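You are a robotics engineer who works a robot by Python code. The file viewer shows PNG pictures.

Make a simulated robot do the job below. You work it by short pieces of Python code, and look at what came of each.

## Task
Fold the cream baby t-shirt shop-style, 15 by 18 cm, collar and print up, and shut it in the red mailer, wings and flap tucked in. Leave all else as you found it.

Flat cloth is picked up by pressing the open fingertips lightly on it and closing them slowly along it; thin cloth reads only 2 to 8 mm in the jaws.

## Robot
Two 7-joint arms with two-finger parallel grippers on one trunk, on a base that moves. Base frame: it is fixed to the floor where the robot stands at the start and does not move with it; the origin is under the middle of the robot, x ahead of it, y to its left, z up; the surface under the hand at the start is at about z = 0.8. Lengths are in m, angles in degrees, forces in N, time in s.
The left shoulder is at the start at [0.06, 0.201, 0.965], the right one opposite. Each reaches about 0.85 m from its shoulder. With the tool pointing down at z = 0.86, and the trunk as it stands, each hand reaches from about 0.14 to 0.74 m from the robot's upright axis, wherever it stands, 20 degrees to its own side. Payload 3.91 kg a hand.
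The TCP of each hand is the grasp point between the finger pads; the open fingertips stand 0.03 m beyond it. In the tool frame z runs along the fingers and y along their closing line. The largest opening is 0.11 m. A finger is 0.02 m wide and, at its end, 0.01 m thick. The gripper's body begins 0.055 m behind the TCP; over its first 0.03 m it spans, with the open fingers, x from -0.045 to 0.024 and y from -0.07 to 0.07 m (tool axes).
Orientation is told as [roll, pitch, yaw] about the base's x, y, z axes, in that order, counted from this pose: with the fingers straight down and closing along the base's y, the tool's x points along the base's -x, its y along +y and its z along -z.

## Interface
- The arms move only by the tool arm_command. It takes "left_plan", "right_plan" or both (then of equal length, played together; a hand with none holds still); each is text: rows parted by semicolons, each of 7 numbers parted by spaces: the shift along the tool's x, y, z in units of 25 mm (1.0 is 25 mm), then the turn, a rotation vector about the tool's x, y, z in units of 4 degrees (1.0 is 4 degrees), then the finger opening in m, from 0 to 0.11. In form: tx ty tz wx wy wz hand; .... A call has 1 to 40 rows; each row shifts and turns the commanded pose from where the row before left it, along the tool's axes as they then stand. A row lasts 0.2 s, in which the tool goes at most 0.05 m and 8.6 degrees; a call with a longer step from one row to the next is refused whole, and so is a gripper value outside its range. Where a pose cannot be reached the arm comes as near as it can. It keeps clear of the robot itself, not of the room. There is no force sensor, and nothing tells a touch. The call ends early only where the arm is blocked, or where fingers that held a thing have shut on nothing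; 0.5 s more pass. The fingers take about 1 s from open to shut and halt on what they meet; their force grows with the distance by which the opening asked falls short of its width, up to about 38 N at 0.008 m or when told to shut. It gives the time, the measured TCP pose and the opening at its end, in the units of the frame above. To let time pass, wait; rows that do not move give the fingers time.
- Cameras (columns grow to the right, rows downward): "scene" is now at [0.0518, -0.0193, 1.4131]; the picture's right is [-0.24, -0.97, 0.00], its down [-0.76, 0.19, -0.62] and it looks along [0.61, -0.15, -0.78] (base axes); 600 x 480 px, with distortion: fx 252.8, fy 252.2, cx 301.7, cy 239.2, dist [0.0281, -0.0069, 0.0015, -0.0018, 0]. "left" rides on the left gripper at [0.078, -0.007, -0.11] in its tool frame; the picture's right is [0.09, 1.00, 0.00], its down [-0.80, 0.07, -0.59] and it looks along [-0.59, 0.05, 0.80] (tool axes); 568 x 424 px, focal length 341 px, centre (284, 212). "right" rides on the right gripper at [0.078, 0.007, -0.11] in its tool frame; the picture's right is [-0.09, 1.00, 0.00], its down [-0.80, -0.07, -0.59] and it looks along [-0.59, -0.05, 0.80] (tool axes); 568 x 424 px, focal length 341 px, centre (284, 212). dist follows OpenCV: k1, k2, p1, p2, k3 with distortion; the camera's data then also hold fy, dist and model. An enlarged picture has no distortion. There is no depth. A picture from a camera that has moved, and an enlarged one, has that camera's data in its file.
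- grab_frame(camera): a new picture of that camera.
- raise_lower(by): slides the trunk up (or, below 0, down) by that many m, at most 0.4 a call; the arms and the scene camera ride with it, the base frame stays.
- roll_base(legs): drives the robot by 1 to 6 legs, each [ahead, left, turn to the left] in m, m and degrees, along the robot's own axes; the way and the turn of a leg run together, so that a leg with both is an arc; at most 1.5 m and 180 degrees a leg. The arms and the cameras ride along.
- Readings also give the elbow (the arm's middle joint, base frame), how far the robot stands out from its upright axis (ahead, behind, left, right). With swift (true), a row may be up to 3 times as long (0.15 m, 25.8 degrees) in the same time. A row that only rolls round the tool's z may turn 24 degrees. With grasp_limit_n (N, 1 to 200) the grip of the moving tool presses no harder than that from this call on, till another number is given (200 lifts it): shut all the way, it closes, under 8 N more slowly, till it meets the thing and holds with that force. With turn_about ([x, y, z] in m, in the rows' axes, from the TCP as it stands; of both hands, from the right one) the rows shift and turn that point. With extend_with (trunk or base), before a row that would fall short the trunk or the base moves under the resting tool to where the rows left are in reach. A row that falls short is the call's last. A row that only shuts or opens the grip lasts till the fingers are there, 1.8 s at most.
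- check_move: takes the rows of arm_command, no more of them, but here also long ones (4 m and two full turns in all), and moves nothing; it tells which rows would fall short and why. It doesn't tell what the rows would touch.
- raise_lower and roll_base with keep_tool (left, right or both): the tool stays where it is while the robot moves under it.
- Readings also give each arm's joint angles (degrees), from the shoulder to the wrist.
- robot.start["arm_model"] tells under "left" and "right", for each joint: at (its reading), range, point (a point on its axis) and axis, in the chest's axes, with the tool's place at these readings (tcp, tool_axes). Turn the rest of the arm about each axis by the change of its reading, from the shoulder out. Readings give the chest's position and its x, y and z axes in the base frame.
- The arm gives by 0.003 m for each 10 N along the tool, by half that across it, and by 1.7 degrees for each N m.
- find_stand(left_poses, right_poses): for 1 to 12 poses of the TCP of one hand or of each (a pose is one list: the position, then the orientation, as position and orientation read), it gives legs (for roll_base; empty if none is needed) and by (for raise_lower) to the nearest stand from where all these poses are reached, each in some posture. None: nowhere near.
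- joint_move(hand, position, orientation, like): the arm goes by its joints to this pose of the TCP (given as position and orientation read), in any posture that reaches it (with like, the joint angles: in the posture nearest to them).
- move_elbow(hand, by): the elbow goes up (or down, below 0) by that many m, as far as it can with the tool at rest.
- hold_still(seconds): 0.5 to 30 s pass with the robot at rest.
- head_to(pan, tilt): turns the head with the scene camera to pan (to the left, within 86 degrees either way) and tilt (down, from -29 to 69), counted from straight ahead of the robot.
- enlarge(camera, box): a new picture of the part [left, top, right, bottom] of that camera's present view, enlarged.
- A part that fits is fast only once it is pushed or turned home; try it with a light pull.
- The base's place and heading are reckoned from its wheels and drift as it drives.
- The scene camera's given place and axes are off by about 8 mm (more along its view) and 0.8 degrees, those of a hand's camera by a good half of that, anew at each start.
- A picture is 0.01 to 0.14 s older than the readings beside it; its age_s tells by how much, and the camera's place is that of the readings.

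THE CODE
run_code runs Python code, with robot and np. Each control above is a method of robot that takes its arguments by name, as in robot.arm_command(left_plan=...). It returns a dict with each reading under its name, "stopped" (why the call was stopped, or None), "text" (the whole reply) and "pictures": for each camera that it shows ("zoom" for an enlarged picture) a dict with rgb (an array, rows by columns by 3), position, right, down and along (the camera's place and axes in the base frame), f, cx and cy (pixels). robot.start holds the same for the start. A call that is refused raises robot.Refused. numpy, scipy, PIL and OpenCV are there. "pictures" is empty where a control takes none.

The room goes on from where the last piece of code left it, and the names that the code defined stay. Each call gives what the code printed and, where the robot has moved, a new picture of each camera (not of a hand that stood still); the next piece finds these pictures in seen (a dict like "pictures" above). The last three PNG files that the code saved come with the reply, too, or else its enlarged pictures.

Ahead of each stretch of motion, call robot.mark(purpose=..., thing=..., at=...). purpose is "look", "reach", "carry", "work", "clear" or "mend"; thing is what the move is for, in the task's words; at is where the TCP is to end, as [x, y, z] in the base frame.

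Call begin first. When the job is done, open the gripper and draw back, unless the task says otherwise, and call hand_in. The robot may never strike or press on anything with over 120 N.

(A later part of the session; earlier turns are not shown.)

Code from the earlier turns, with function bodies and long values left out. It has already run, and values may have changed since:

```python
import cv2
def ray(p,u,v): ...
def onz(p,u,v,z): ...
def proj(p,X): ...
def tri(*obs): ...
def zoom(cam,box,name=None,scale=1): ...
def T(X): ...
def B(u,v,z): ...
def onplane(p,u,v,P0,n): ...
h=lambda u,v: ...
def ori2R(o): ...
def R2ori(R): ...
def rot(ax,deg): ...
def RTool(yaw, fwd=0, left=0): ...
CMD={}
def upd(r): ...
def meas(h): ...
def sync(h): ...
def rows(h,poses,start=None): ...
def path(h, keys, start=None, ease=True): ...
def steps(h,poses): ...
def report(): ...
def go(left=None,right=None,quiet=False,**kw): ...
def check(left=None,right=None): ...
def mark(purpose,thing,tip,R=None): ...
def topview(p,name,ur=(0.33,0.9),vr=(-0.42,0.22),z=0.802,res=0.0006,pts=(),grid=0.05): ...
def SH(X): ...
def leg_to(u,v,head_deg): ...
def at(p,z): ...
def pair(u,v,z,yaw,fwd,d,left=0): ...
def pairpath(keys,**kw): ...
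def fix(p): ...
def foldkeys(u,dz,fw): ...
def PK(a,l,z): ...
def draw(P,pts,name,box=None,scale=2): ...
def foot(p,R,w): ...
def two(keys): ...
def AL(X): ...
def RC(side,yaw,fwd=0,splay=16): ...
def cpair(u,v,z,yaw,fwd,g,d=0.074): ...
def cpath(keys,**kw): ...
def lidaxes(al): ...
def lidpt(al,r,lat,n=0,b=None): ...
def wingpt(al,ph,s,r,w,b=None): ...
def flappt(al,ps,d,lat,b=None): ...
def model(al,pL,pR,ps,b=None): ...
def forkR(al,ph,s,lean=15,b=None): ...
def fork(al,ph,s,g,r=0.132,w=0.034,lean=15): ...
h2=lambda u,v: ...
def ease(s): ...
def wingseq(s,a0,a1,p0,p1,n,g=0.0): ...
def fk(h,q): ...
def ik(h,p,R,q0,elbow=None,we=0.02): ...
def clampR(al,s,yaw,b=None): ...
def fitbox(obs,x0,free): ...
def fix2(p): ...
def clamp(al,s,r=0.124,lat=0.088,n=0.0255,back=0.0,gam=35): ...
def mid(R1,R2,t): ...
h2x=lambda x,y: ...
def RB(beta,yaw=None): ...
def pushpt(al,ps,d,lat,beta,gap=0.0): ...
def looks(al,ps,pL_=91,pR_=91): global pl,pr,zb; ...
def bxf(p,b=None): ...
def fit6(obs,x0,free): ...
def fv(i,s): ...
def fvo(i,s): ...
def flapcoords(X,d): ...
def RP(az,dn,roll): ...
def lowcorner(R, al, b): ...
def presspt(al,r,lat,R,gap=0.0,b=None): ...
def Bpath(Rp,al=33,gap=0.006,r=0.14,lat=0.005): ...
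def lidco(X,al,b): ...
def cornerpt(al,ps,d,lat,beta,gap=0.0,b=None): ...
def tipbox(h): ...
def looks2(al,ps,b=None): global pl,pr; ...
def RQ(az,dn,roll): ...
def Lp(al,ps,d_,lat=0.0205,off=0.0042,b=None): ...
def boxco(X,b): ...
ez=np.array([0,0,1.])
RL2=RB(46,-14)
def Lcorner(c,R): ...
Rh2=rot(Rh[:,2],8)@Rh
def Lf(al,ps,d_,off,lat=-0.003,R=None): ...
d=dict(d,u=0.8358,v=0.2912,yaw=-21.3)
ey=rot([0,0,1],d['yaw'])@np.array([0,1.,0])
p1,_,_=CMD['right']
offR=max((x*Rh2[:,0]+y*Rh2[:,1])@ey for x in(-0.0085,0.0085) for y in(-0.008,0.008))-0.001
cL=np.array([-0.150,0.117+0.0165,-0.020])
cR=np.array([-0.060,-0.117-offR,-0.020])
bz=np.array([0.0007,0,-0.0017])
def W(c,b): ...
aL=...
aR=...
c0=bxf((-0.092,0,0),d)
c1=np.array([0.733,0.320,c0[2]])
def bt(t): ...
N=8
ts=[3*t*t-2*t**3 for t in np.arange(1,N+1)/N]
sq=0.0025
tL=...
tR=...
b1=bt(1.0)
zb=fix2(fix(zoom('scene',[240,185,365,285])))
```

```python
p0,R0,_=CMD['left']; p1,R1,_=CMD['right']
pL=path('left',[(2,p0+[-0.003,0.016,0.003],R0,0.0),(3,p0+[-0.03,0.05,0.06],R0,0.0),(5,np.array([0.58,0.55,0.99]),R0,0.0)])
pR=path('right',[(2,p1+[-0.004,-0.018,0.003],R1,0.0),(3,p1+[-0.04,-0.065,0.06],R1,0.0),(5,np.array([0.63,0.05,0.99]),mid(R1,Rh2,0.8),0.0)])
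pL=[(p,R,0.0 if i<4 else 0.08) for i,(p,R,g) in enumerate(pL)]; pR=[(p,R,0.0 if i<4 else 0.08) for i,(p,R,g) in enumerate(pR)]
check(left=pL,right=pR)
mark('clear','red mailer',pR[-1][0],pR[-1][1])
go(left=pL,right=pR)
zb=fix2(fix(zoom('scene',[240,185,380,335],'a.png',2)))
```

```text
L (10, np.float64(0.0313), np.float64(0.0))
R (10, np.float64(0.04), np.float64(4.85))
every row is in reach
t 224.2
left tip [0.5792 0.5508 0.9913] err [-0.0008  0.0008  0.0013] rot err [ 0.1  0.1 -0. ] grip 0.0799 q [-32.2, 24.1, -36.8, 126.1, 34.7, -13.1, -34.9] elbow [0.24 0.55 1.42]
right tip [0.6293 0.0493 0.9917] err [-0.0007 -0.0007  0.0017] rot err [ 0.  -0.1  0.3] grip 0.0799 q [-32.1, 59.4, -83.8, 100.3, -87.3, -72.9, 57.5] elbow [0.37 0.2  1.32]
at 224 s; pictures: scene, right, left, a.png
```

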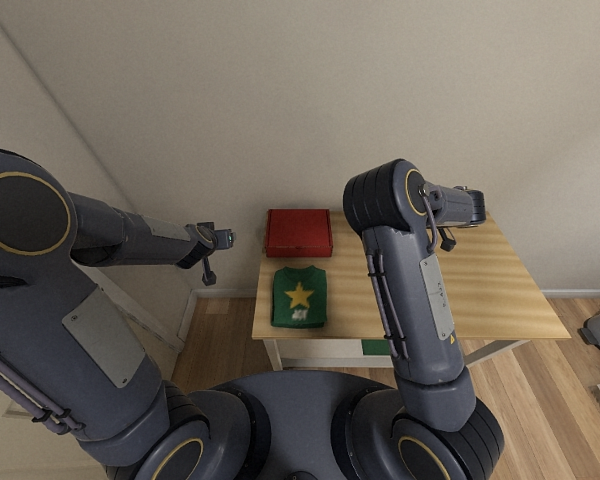

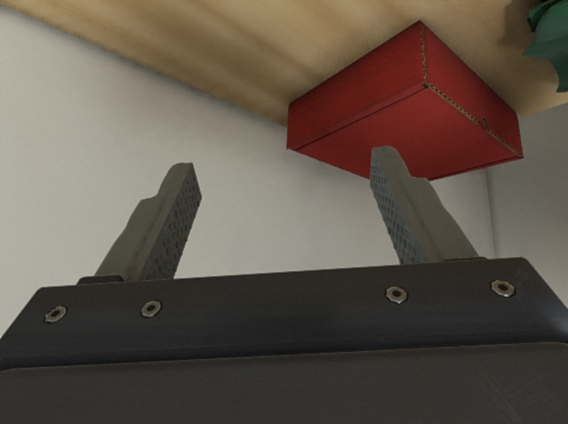

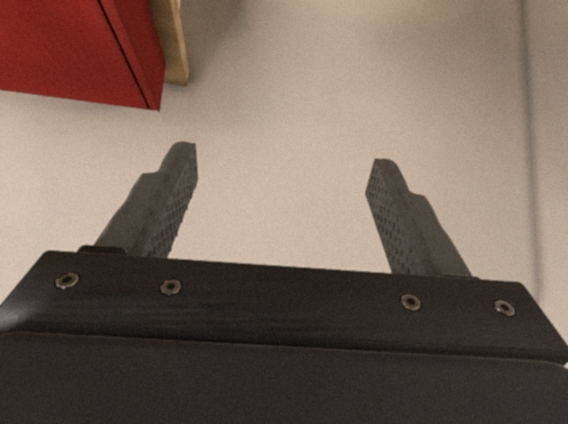

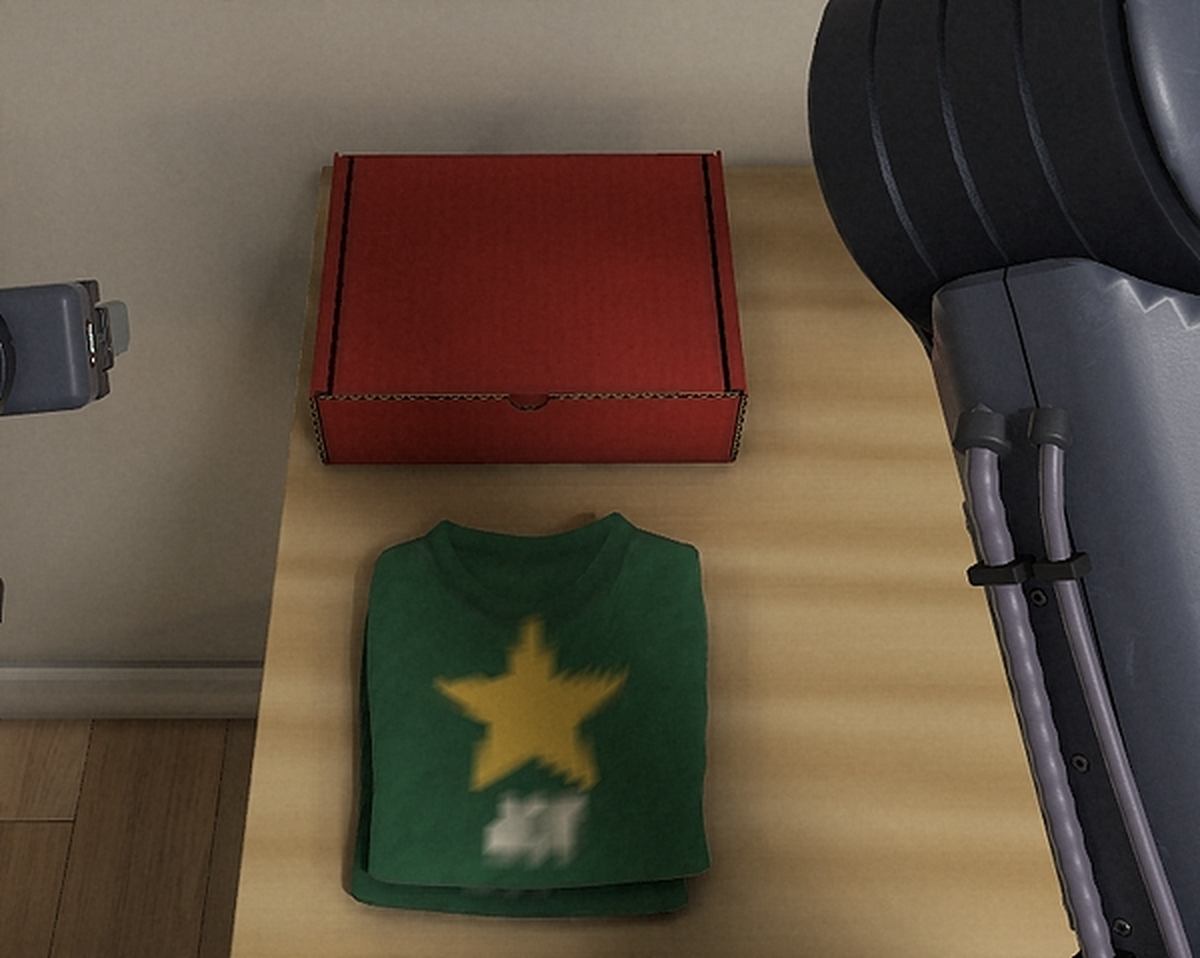

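```python
za=zoom('right',[275,10,535,190])
upd(robot.hold_still(seconds=4))
zc=zoom('right',[275,10,535,190],'b.png',2)
print(np.abs(cv2.GaussianBlur(za['rgb'],(7,7),0).astype(int)-cv2.GaussianBlur(zc['rgb'],(7,7),0)).max())
zb=fix2(fix(zoom('scene',[255,195,345,270],'a.png',2)))
```

```text
7
at 228 s; pictures: scene, b.png, a.png
```

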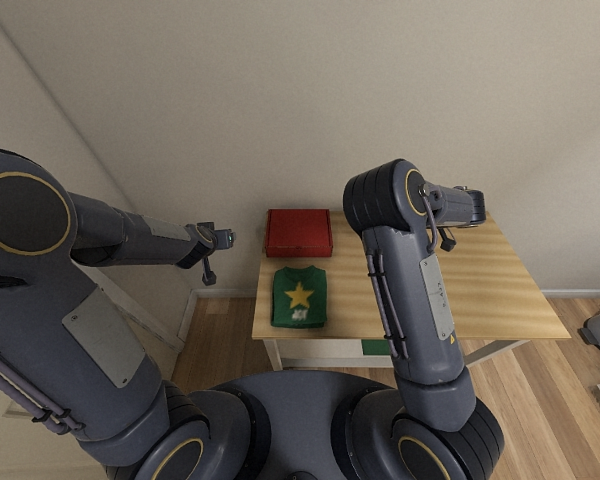

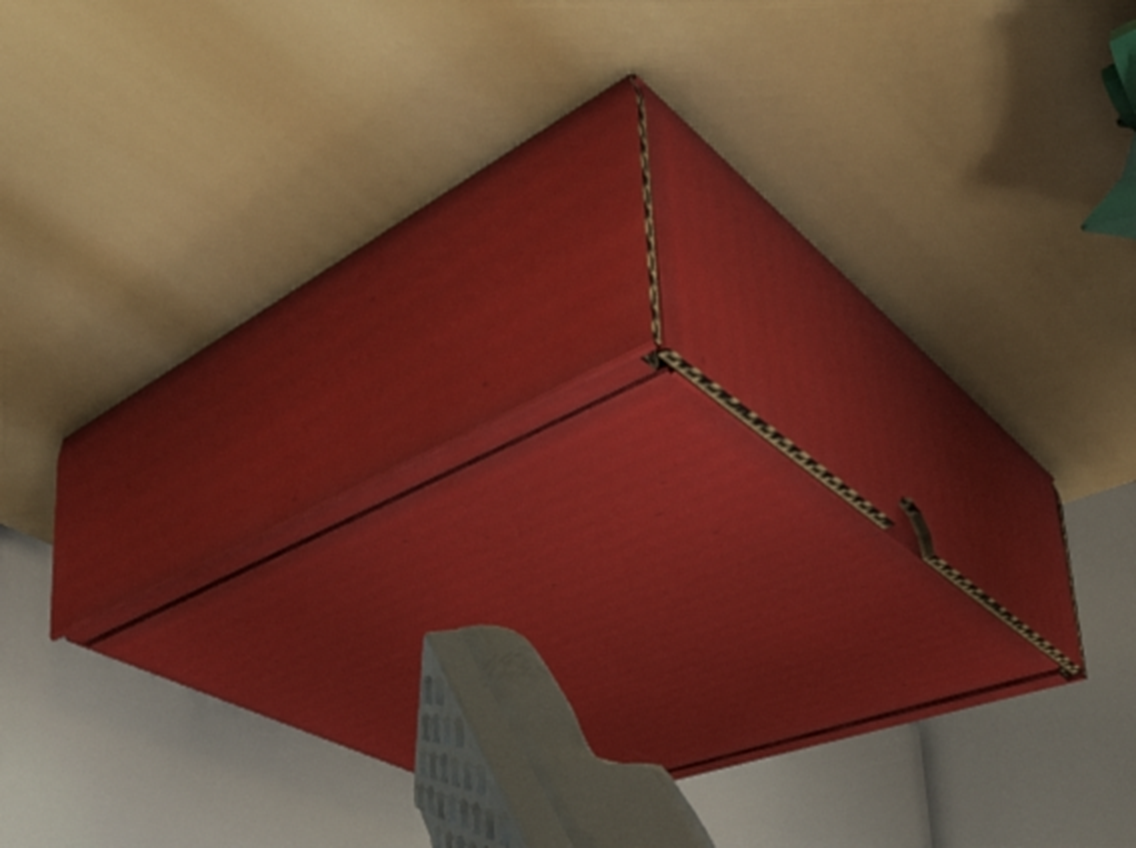

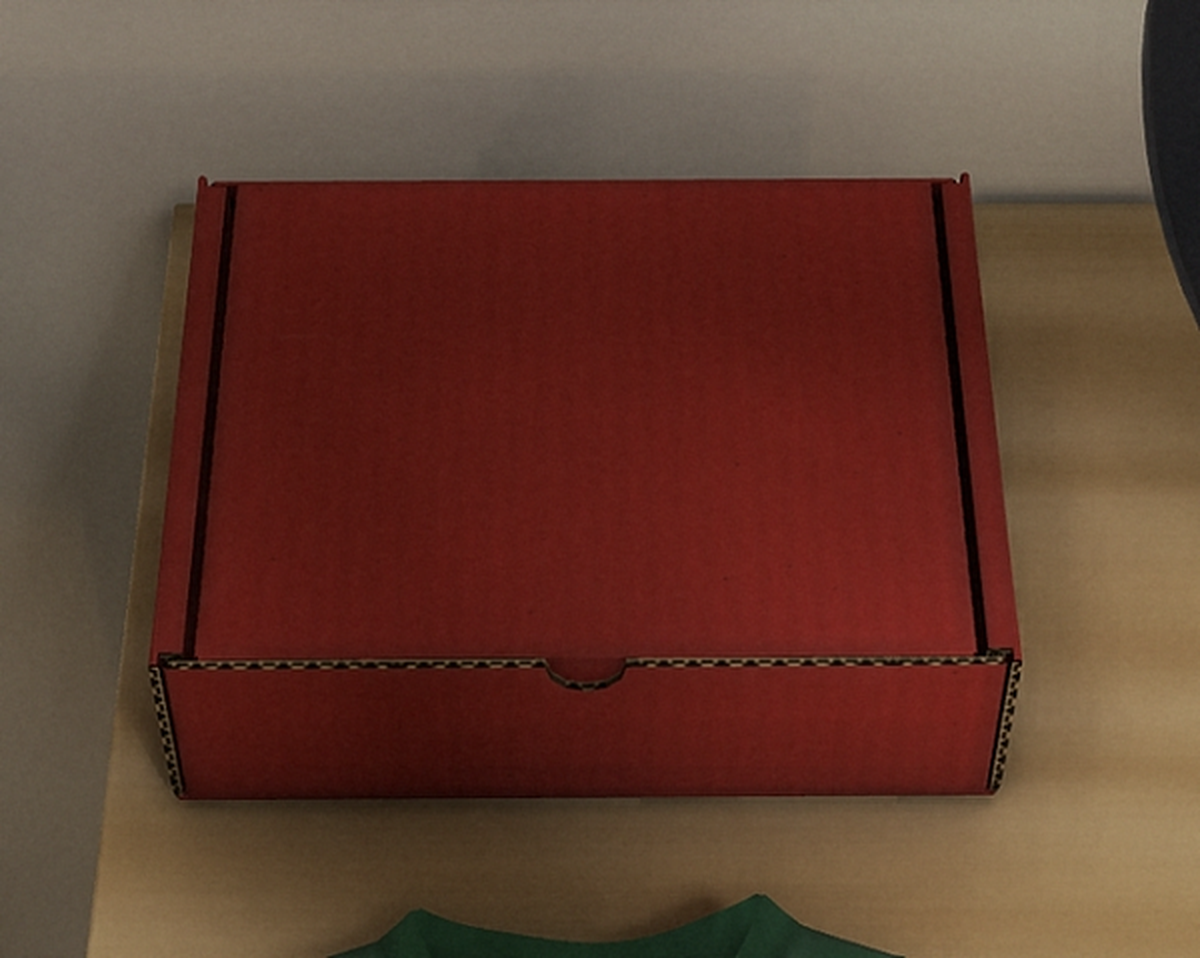

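Request:
hand_in()

```text
Handed in.
```

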